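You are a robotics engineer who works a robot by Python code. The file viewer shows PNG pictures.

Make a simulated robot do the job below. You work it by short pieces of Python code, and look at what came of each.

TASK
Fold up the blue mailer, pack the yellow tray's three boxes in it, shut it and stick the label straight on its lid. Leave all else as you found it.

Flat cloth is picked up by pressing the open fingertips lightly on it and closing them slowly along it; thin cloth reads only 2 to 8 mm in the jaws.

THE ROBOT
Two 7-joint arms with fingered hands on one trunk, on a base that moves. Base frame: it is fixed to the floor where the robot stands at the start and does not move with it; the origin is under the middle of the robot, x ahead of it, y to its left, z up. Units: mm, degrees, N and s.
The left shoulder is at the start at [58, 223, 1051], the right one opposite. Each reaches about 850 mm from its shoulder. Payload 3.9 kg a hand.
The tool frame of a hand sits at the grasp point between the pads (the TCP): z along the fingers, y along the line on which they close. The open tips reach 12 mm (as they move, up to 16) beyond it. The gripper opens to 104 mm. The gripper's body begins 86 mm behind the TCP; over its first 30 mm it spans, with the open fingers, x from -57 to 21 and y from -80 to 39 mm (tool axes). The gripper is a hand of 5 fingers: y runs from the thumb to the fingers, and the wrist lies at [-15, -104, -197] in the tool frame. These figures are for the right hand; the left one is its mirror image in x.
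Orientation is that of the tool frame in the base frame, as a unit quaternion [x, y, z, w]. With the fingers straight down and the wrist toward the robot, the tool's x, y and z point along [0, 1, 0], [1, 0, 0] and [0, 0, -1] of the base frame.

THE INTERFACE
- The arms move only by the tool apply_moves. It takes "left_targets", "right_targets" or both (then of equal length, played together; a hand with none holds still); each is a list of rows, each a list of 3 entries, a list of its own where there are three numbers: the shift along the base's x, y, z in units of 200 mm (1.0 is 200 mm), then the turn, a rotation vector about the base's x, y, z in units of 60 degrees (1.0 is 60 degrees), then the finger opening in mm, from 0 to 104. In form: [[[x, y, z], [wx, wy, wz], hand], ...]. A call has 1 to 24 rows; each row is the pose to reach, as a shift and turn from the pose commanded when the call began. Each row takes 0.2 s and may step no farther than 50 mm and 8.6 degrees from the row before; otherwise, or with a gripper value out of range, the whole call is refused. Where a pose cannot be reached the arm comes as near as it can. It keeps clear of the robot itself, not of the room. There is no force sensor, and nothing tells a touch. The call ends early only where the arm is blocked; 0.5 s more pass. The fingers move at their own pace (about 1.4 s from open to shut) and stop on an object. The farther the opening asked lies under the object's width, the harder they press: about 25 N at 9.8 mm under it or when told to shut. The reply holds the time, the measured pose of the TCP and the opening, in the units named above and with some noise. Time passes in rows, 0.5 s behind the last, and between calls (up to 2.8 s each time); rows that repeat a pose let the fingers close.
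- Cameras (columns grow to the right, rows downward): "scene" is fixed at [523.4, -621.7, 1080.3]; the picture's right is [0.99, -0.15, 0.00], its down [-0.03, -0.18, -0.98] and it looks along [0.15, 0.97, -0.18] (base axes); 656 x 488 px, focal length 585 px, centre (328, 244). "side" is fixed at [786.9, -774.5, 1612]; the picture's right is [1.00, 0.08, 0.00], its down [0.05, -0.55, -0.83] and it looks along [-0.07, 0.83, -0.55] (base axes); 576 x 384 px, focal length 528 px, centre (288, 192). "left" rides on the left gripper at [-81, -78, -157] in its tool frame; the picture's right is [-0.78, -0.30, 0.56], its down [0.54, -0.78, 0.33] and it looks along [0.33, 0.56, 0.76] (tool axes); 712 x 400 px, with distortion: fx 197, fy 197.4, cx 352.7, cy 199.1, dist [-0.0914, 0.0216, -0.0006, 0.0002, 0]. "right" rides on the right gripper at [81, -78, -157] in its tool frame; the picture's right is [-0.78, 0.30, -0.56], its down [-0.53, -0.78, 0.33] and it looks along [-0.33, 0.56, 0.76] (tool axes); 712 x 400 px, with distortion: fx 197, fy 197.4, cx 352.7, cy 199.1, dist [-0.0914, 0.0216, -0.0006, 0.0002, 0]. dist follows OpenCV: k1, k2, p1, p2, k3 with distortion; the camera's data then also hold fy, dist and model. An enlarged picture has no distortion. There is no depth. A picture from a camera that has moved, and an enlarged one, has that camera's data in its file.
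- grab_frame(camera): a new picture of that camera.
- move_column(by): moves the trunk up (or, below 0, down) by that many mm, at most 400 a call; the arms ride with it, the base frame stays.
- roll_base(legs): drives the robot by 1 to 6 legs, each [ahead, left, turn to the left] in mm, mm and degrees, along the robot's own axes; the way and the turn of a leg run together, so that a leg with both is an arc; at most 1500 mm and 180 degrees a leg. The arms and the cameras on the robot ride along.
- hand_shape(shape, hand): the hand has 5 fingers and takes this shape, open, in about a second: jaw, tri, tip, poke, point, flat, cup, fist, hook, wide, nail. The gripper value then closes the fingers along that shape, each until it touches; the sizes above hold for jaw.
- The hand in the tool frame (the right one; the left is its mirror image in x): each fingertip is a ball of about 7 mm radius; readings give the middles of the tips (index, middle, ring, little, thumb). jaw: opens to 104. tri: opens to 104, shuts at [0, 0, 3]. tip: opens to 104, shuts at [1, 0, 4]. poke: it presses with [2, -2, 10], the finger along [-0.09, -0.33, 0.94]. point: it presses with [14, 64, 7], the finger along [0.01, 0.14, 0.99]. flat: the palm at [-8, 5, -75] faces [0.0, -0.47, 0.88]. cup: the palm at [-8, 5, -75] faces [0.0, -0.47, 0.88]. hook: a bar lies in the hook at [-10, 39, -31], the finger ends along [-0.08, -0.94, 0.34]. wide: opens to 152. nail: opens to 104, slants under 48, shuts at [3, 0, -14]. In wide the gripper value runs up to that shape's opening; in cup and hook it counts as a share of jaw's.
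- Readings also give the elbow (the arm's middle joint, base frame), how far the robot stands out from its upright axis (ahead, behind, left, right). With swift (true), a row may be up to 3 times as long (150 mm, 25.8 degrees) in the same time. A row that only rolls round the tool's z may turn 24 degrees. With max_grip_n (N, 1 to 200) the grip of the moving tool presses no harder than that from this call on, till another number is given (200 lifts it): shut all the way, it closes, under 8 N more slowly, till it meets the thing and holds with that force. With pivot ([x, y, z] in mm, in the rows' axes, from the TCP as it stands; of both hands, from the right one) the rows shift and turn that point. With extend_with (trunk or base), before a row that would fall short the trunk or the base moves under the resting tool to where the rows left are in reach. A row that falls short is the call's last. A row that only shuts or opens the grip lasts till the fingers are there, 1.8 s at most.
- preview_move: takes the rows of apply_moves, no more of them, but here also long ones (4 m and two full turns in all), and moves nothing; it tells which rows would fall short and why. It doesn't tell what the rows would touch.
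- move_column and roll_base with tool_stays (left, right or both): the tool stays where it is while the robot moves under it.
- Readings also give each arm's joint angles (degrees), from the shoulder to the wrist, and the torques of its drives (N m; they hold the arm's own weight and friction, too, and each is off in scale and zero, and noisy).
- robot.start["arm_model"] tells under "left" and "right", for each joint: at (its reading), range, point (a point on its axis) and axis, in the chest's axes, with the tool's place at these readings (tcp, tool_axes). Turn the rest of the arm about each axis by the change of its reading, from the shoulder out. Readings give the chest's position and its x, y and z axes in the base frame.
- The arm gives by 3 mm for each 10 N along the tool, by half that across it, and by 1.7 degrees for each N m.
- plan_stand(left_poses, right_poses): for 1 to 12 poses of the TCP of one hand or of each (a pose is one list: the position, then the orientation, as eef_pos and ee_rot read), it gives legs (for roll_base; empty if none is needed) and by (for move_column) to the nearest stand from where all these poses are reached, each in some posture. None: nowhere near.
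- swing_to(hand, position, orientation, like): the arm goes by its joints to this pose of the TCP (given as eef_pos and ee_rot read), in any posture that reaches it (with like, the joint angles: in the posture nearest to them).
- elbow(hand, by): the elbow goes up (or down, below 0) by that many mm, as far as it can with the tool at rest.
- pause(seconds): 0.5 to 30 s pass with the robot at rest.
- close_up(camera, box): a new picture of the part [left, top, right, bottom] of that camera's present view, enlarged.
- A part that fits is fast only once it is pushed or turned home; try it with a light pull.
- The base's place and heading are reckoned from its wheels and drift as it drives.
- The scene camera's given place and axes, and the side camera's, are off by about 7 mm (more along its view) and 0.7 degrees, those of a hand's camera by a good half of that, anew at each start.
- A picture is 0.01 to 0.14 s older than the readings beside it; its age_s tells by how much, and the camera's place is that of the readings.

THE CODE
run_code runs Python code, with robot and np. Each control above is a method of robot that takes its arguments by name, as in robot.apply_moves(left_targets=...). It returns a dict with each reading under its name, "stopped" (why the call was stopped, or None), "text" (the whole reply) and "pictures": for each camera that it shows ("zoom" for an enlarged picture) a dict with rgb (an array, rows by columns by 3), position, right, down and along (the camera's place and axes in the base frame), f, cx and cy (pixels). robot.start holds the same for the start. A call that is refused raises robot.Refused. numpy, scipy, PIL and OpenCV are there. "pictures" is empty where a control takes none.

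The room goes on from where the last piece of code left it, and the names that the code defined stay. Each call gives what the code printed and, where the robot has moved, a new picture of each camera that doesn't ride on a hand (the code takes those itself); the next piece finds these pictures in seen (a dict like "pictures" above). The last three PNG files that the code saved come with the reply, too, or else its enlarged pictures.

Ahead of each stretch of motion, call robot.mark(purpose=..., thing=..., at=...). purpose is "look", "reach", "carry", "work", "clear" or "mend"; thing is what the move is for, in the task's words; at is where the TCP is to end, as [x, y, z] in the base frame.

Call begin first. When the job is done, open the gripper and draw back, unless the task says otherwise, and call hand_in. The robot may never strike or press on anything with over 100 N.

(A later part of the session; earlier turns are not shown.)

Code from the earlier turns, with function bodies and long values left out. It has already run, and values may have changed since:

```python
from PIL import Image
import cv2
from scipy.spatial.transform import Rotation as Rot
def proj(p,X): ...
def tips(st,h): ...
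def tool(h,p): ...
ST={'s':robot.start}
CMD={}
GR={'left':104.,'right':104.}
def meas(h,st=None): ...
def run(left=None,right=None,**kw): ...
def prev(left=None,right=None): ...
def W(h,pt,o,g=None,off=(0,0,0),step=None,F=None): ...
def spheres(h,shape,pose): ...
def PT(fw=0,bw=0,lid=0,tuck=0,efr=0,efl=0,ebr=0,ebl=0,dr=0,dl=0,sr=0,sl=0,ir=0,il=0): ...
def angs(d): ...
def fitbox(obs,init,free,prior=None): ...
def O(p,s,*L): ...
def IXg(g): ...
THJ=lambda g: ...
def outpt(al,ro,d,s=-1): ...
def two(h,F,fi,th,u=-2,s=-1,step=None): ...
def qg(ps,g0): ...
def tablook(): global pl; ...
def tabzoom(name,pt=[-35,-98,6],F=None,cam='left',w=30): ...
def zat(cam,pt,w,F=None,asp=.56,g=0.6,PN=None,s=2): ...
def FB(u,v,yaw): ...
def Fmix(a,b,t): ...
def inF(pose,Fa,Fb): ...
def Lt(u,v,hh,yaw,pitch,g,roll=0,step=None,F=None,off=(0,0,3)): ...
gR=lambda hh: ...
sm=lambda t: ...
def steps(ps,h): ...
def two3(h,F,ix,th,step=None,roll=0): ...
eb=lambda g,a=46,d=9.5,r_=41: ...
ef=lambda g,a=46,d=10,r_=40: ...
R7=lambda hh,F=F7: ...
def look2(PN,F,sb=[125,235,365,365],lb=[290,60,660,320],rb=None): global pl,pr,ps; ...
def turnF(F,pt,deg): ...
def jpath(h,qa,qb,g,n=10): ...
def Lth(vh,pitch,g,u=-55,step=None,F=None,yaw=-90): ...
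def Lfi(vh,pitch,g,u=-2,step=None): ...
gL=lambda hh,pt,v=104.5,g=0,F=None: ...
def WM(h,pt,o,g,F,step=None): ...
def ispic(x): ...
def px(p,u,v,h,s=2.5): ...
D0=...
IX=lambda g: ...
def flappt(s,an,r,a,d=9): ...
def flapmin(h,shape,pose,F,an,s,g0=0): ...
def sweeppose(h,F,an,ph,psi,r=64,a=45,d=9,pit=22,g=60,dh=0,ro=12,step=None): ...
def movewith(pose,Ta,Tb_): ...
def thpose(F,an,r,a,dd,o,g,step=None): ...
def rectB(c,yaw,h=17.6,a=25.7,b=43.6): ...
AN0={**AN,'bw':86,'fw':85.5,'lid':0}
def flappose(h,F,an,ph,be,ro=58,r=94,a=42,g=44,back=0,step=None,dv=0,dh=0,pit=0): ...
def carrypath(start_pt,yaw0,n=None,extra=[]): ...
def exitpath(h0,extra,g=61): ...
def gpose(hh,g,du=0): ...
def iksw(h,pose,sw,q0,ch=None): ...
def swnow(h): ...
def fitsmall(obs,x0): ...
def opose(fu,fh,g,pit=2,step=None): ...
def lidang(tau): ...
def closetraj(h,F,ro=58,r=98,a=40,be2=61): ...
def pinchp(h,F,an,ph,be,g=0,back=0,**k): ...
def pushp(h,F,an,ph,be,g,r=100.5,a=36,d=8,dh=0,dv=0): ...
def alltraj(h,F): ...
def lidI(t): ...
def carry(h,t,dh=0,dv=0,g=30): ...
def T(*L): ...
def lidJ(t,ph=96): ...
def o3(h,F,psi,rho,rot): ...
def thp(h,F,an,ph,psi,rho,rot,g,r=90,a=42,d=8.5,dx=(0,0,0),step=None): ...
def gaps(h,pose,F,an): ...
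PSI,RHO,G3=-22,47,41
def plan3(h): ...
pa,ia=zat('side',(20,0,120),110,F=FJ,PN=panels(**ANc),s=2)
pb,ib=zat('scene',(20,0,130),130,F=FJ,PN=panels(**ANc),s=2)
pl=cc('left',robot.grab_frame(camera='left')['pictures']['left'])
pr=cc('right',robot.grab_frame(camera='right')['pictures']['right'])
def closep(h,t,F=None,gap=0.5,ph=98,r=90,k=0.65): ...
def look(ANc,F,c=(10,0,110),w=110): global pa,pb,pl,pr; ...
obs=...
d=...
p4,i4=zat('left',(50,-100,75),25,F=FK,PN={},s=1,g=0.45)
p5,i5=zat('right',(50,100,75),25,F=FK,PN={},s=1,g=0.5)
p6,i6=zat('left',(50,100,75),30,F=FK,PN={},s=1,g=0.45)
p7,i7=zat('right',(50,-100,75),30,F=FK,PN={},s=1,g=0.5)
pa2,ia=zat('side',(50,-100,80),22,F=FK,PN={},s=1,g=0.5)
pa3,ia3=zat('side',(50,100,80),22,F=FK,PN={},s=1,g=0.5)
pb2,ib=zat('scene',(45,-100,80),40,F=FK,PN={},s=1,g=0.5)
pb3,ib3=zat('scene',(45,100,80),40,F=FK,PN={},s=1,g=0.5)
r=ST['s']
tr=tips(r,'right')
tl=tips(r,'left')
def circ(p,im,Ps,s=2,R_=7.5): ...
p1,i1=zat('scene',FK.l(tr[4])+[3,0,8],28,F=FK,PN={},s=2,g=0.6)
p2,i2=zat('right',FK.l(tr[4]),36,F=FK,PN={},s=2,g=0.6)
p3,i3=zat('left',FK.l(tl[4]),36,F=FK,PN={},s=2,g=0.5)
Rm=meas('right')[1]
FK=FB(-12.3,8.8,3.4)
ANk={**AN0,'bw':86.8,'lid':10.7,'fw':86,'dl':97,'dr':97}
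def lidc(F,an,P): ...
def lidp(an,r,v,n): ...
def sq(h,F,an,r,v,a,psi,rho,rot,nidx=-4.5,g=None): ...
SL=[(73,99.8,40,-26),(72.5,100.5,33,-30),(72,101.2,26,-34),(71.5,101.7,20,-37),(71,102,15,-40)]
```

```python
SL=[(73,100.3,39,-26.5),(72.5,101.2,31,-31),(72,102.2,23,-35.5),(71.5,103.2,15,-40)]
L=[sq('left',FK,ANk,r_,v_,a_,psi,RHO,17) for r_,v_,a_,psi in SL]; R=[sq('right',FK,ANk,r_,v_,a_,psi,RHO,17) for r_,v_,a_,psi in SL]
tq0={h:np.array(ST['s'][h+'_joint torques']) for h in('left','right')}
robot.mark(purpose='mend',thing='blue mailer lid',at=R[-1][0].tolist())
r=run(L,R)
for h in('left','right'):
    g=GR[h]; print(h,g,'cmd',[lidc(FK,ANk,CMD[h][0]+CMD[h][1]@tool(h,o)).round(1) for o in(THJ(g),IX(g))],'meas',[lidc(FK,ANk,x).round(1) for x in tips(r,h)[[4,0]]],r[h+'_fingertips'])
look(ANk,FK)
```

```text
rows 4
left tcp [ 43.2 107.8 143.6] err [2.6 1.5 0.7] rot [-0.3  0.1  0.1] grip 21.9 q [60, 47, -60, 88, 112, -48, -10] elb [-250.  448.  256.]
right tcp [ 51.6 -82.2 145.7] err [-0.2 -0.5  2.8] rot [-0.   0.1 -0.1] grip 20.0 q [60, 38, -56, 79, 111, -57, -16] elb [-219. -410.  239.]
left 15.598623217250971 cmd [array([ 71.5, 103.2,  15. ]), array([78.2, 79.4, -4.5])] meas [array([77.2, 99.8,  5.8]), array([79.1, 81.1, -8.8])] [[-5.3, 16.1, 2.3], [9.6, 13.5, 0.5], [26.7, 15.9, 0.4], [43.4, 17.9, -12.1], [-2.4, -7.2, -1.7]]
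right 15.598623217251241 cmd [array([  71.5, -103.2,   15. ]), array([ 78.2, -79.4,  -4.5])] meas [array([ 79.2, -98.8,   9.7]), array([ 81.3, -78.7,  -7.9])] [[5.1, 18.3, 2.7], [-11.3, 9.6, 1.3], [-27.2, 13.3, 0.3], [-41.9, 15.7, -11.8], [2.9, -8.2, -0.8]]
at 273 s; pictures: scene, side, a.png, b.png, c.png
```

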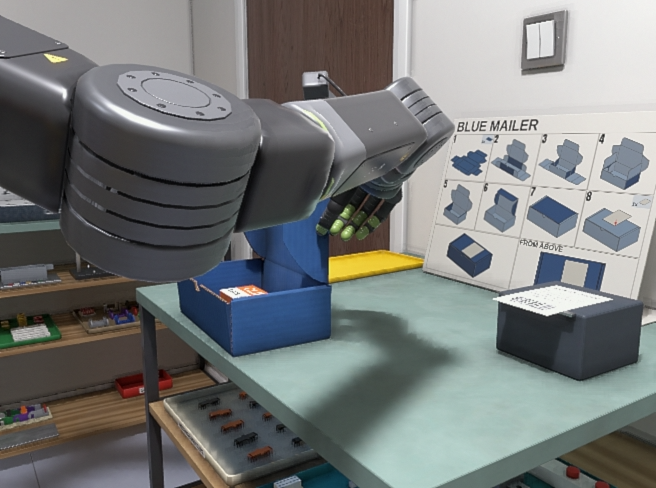

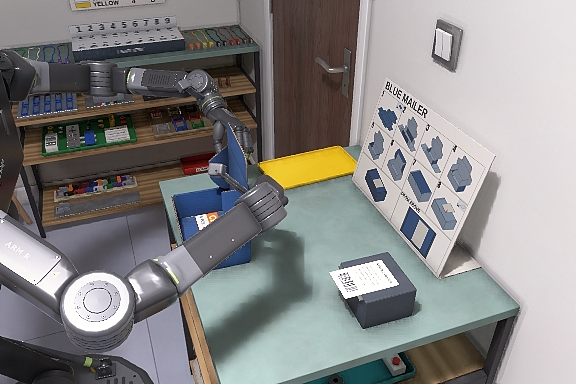

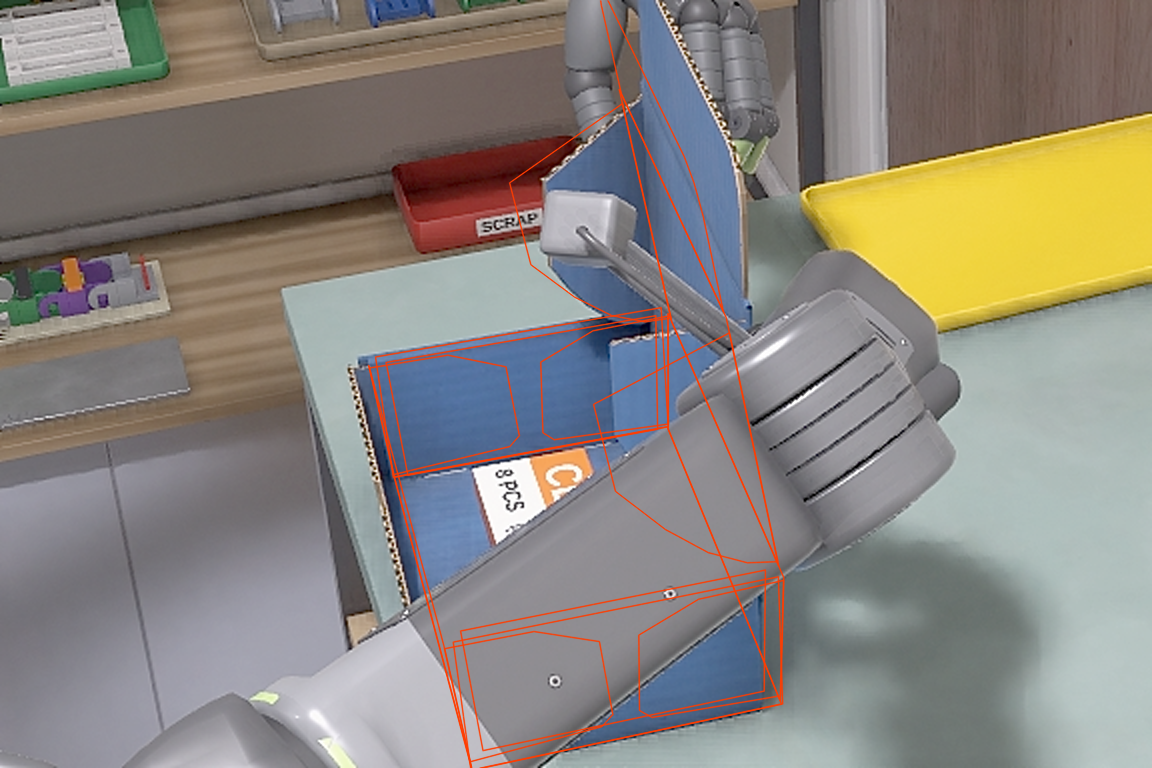

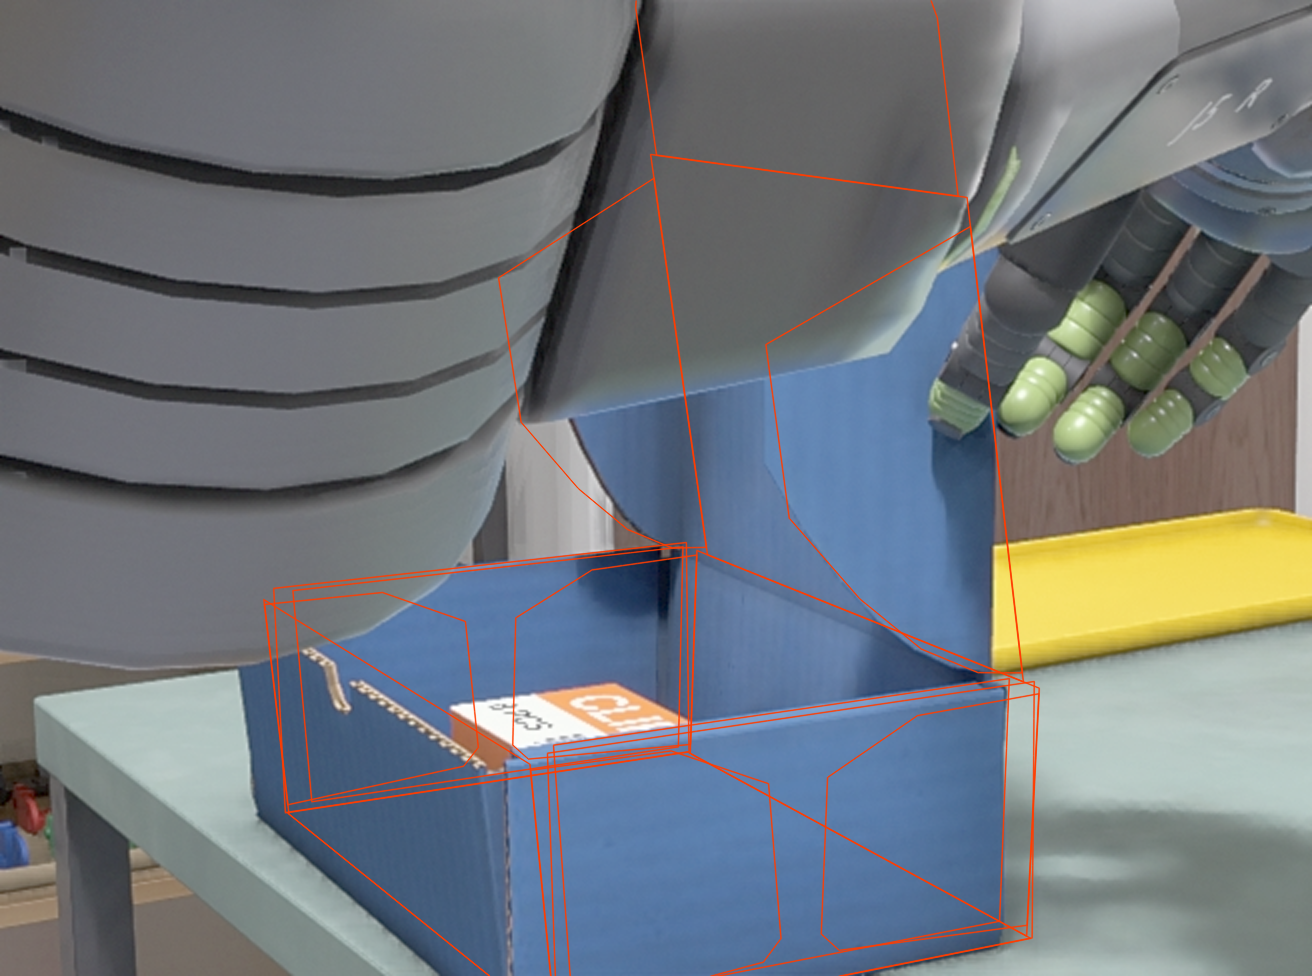

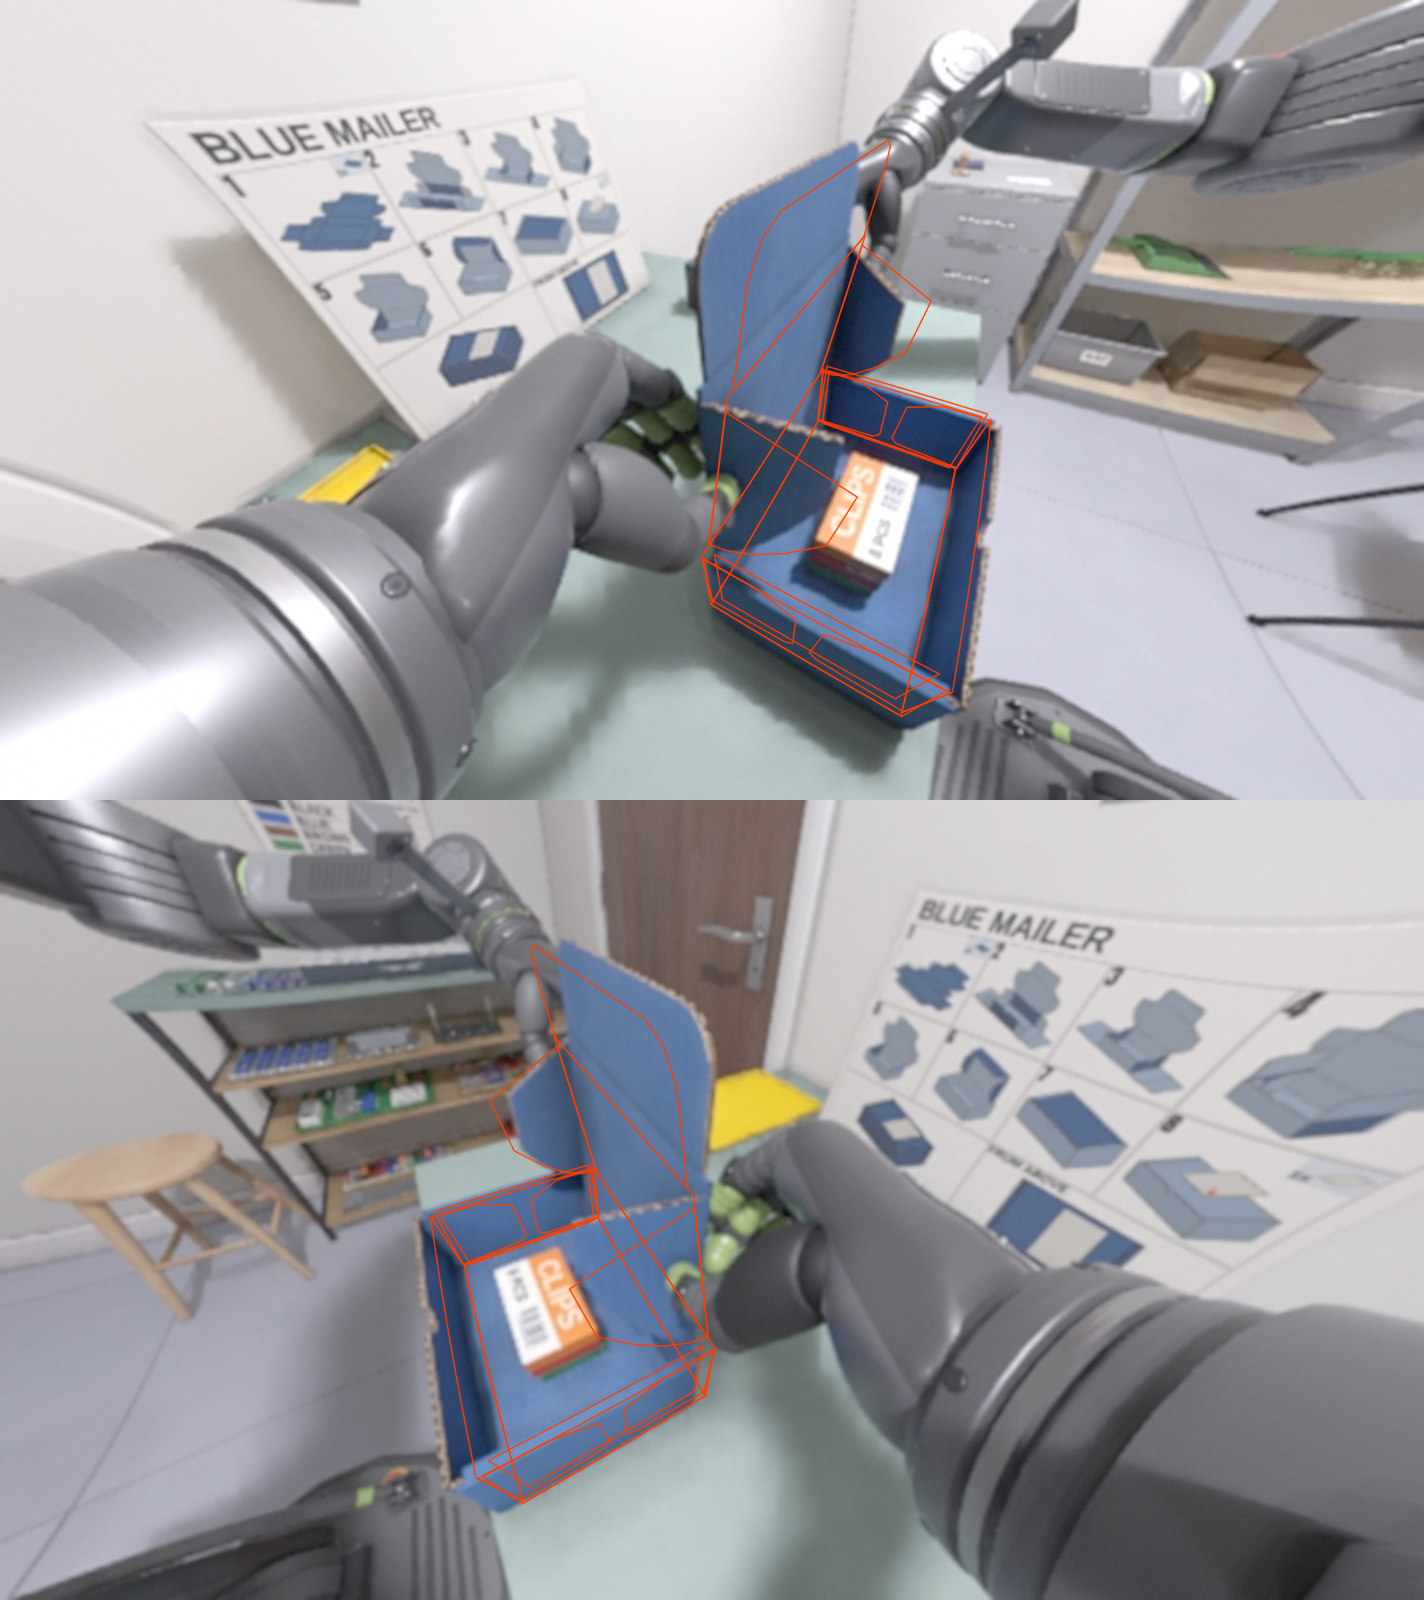

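```python
obs=O(pa,2,(543,181,'dustl',(237,156,1.5)),(638,97,'dustl',(257,97.5,1.5)),(610,343,'dustr',(237,-156,1.5)),(750,303,'lid',(264.5,-97.5,1.5)),(763,710,'floor',(67.5,-108.5,0)),(350,369,'front',(-134.5,105.5,1.5)))+\
O(pb,2,(767,462,'dustr',(192,-156,1.5)),(490,770,'front',(-134.5,-105.5,1.5)),(258,816,'floor',(-67,105.5,0)),(1002,946,'floor',(67.5,-108.5,0)),(1006,687,'outr',(68,-177.5,0.5)))+\
O(pr,2,(508,1092-800,'dustl',(237,156,1.5)),(711,1182-800,'lid',(264.5,-97.5,1.5)),(417,1220-800,'front',(-134.5,105.5,1.5)),(449,1485-800,'front',(-134.5,-105.5,1.5)),(571,1223-800,'dustr',(237,-156,1.5)))+\
O(pl,2,(903,302,'dustr',(237,-156,1.5)),(698,387,'lid',(264.5,97.5,1.5)),(966,707,'front',(-134.5,105.5,1.5)),(999,427,'front',(-134.5,-105.5,1.5)),(844,440,'dustl',(237,156,1.5)))
d=fitbox(obs,{**D0,'u':-20,'v':8,'yaw':4,'dl':120,'dr':120,'fw':85.5,'bw':87,'lid':0},['u','v','yaw','bw','lid','fw','dl','dr'])
d2=fitbox(obs,d,['u','v','yaw','bw','lid','fw','dl','dr','h','pitch'])
FL=FB(d['u'],d['v'],d['yaw']); ANl=angs(d)
for h in('left','right'): print(h,[lidc(FL,ANl,x).round(1) for x in tips(ST['s'],h)])
look(ANl,FL)
```

```text
{'u': -20.4, 'v': 10.4, 'yaw': 3.2, 'bw': 87.7, 'lid': 1.4, 'fw': 85.1, 'dl': 117.7, 'dr': 122.4} res [1.1 1.4 0.6 2.  0.8 2.  0.7 0.9 1.5 0.3 1.  2.  0.2 1.9 2.6 2.6 2.2 1.2 1.9 3.4 0.5]
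{'u': -20.3, 'v': 10.6, 'yaw': 3.2, 'bw': 87.7, 'lid': 0.8, 'fw': 85.4, 'dl': 117.8, 'dr': 122.3, 'h': -0.8, 'pitch': -0.4} res [1.  1.3 0.6 2.  0.8 1.2 0.8 0.6 2.5 0.4 1.  2.1 0.2 1.6 3.1 2.6 2.1 1.5 1.5 2.4 0.3]
left [array([79.6, 79.3, -5.9]), array([ 72. ,  89.8, -13.9]), array([ 63. ,  97.3, -26.6]), array([ 64. , 111.8, -41.7]), array([75.6, 98. ,  8.4])]
right [array([ 81.7, -80.5,  -5.1]), array([ 71.6, -95.4,  -9.7]), array([  64.3, -101.9,  -22.8]), array([  66.2, -114.8,  -36.9]), array([  77. , -100.7,   11.9])]
at 273 s; pictures: a.png, b.png, c.png
```

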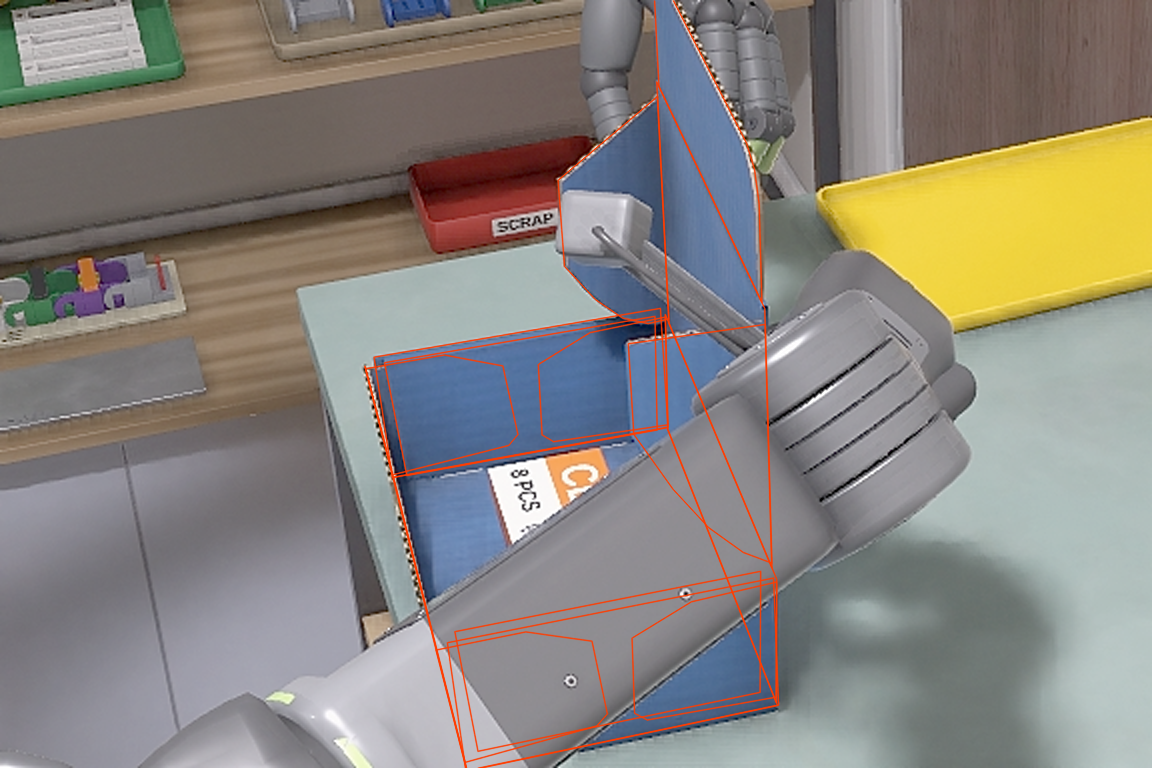

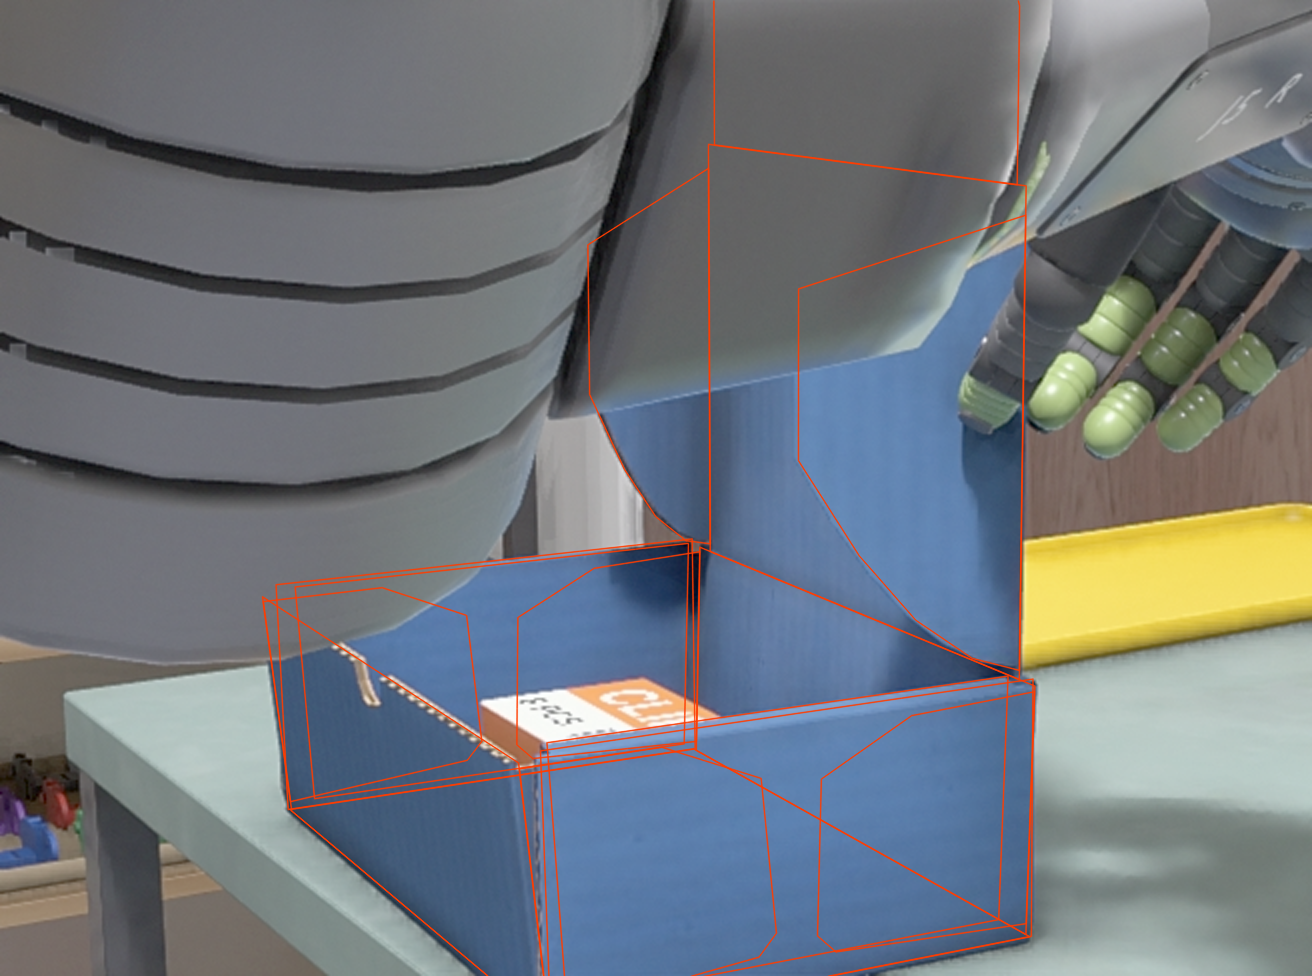

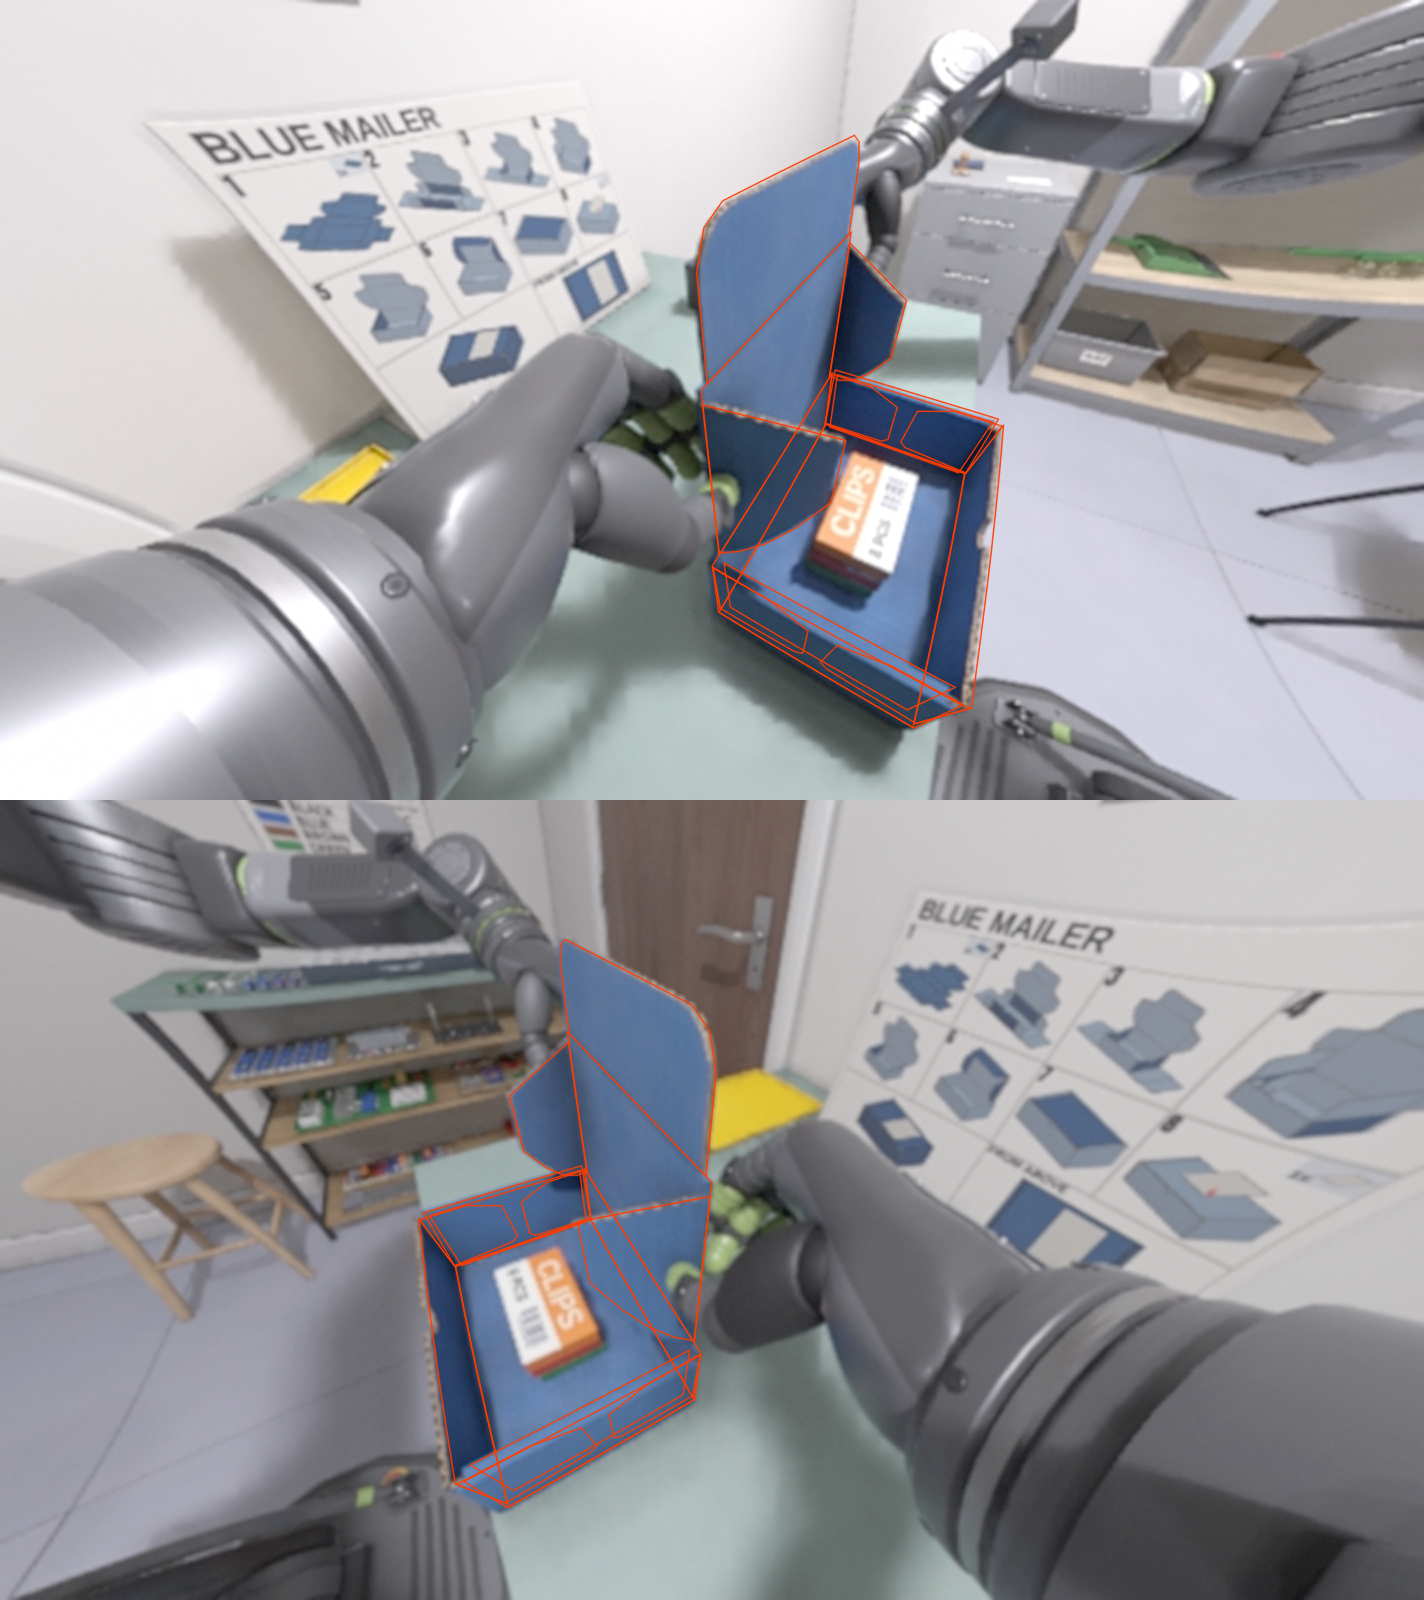

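```python
FL=FB(-20.4,9.6,3.2); ANl={**ANl,'dl':120,'dr':120}
def lidL(t,**k):
    bw=float(np.clip(87.7+(t+0.9)*0.33,87.7,92)); return {**ANl,'bw':bw,'lid':t-(bw-90),**k}
def Tw(F,an):
    T_=np.eye(4); T_[:3,:3]=F.R; T_[:3,3]=F.w([0,0,0]); return T_@PT(**an)['lid']
def T4(p): 
    T_=np.eye(4); T_[:3,:3]=p[1]; T_[:3,3]=p[0]; return T_
REL={h:np.linalg.inv(Tw(FL,ANl))@T4(CMD[h]) for h in('left','right')}
def onlid(h,F,an,bias=0,lag=0,g=None,dn=0,dv=0):
    s=1 if h=='left' else -1
    D=np.eye(4); D[:3,3]=[-bias,s*dv,dn]; T_=Tw(F,an)@D@REL[h]
    Rw=F.R@Rot.from_euler('y',lag,degrees=True).as_matrix()@F.R.T@T_[:3,:3]
    return (T_[:3,3],Rw,GR[h] if g is None else g)
SEQ=[(1,4,0),(6,6,0),(12,6,0),(18,6,0),(24,5.5,0),(30,5,1),(36,4,3)]
PS={h:[onlid(h,FL,lidL(t),b,lag) for t,b,lag in SEQ] for h in('left','right')}
for h in('left','right'):
    print(h,steps(PS[h],h)); q=np.array(ST['s'][h+'_joint angles']); sw0=swnow(h)
    for p_,(t,b,lag) in list(zip(PS[h],SEQ))+[(onlid(h,FL,lidL(t),2,lag),(t,2,lag)) for t,lag in((45,6),(55,10),(66,15))]:
        q,e,sw,E_=iksw(h,p_,sw0,q); print(t,q.round(0),round(e,1),E_.round(0),FL.l(p_[0]).round(0),'wrist',FL.l(p_[0]+p_[1]@tool(h,(-15,-104,-197))).round(0))
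prev(PS['left'],PS['right'])
```

```text
left (np.float64(9.421679719009468), np.float64(6.000000000000005))
1 [ 58.  48. -60.  90. 111. -46. -11.] 0.0 [-252.  451.  250.] [ 63.  93. 139.] wrist [ 41. 278. 262.]
6 [ 55.  50. -58.  94. 108. -42. -13.] 0.0 [-264.  459.  245.] [ 55.  93. 136.] wrist [ 22. 278. 257.]
12 [ 51.  52. -56.  99. 104. -38. -15.] 0.0 [-280.  467.  239.] [ 46.  93. 134.] wrist [  1. 278. 251.]
18 [ 47.  53. -54. 103. 101. -33. -18.] 0.0 [-293.  473.  233.] [ 39.  93. 132.] wrist [-18. 278. 243.]
24 [ 43.  54. -52. 107.  99. -29. -21.] 0.0 [-307.  477.  226.] [ 33.  93. 130.] wrist [-36. 278. 234.]
30 [ 39.  55. -50. 109.  97. -25. -25.] 0.0 [-319.  481.  220.] [ 26.  93. 126.] wrist [-51. 278. 225.]
36 [ 36.  56. -49. 111.  95. -22. -29.] 0.0 [-329.  483.  215.] [ 20.  93. 123.] wrist [-64. 278. 215.]
45 [ 31.  56. -47. 113.  96. -17. -37.] 0.0 [-345.  485.  206.] [ 11.  93. 117.] wrist [-83. 278. 200.]
55 [ 25.  56. -45. 114. 103. -13. -52.] 0.0 [-360.  484.  197.] [  3.  93. 106.] wrist [-98. 278. 179.]
66 [ 21.  55. -44. 114. 124. -10. -81.] 0.0 [-373.  482.  187.] [-3. 93. 94.] wrist [-111.  278.  156.]
right (np.float64(9.421905231636215), np.float64(6.0000000000000036))
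1 [ 59.  38. -56.  81. 110. -55. -17.] 0.0 [-226. -416.  234.] [ 64. -95. 139.] wrist [  43. -280.  262.]
6 [ 56.  40. -55.  85. 108. -52. -19.] 0.0 [-239. -426.  227.] [ 56. -95. 136.] wrist [  24. -280.  257.]
12 [ 53.  43. -53.  91. 106. -47. -22.] 0.0 [-254. -436.  219.] [ 47. -95. 135.] wrist [   3. -280.  251.]
18 [ 49.  44. -51.  95. 104. -43. -26.] 0.0 [-268. -444.  212.] [ 40. -95. 132.] wrist [ -16. -280.  244.]
24 [ 45.  46. -49.  99. 103. -38. -30.] 0.0 [-283. -450.  205.] [ 33. -95. 130.] wrist [ -34. -280.  235.]
30 [ 42.  47. -48. 102. 103. -35. -35.] 0.0 [-296. -455.  198.] [ 27. -95. 127.] wrist [ -50. -280.  225.]
36 [ 39.  48. -47. 104. 103. -32. -39.] 0.0 [-307. -458.  192.] [ 20. -95. 123.] wrist [ -63. -280.  216.]
45 [ 34.  49. -45. 107. 104. -28. -48.] 0.0 [-324. -462.  184.] [ 11. -95. 117.] wrist [ -81. -280.  201.]
55 [ 29.  49. -43. 108. 109. -24. -60.] 0.0 [-341. -463.  174.] [  3. -95. 107.] wrist [ -97. -280.  181.]
66 [ 25.  48. -42. 108. 119. -21. -78.] 0.0 [-355. -462.  165.] [ -3. -95.  95.] wrist [-110. -280.  158.]
rows 7 every row is in reach
left fingertips at the last pose, as now bent (base frame): [[523.0, 270.0, 951.0], [529.0, 284.0, 949.0], [540.0, 297.0, 949.0], [546.0, 314.0, 958.0], [507.0, 282.0, 940.0]]
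right fingertips at the last pose, as now bent (base frame): [[584.0, 122.0, 953.0], [598.0, 112.0, 948.0], [615.0, 112.0, 949.0], [630.0, 104.0, 958.0], [581.0, 100.0, 940.0]]
at 273 s; pictures: scene, side
```

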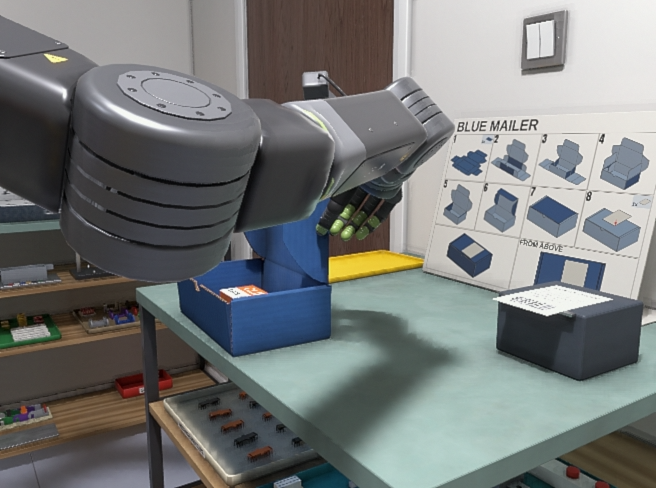

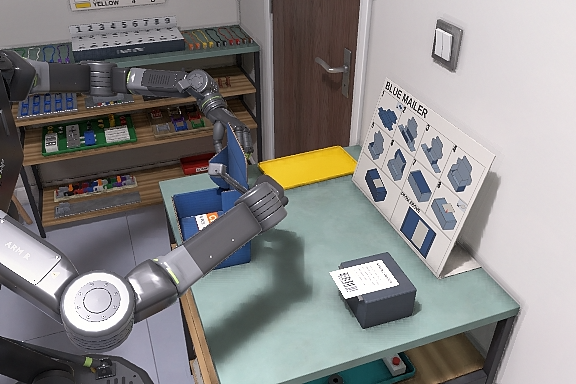

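```python
SEQ=[(1,5,0),(6,7,0),(12,7,0),(18,7,0)]
PS={h:[onlid(h,FL,lidL(t),b+(1 if h=='right' else 0),lag) for t,b,lag in SEQ] for h in('left','right')}
tq0={h:np.array(ST['s'][h+'_joint torques']) for h in('left','right')}
robot.mark(purpose='work',thing='blue mailer lid',at=PS['right'][-1][0].tolist())
r=run(PS['left'],PS['right'])
for h in('left','right'): print(h,[lidc(FL,lidL(18),x).round(1) for x in tips(r,h)[[0,1,4]]],r[h+'_fingertips'])
look(lidL(18),FL)
```

```text
rows 4
left tcp [ 15.3 107.2 132.1] err [1.4 2.4 0.9] rot [-0.1 -0.1  0.4] grip 17.0 q [52, 55, -60, 103, 104, -30, -19] elb [-289.  479.  247.]
right tcp [ 26.1 -86.8 133.5] err [ 0.7 -3.6  3.1] rot [-0.2  0.1 -0.2] grip 15.7 q [51, 46, -53, 95, 106, -42, -27] elb [-266. -447.  220.]
left [array([71.7, 81.9, -2.4]), array([ 61.8,  89.8, -13.8]), array([ 62.4, 103.5,  11.2])] [[-6.2, 13.5, 2.9], [10.8, 14.5, 3.7], [26.8, 11.1, -0.1], [43.0, 12.4, -12.5], [1.7, -12.4, 1.3]]
right [array([ 72.8, -85.5,  -1.9]), array([ 62.5, -93.3, -14.2]), array([  63.4, -107.3,   11.6])] [[6.5, 12.8, 3.1], [-11.3, 14.3, 4.0], [-26.3, 11.4, 0.7], [-42.9, 11.6, -12.2], [-1.6, -13.3, 1.7]]
at 274 s; pictures: scene, side, a.png, b.png, c.png
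```

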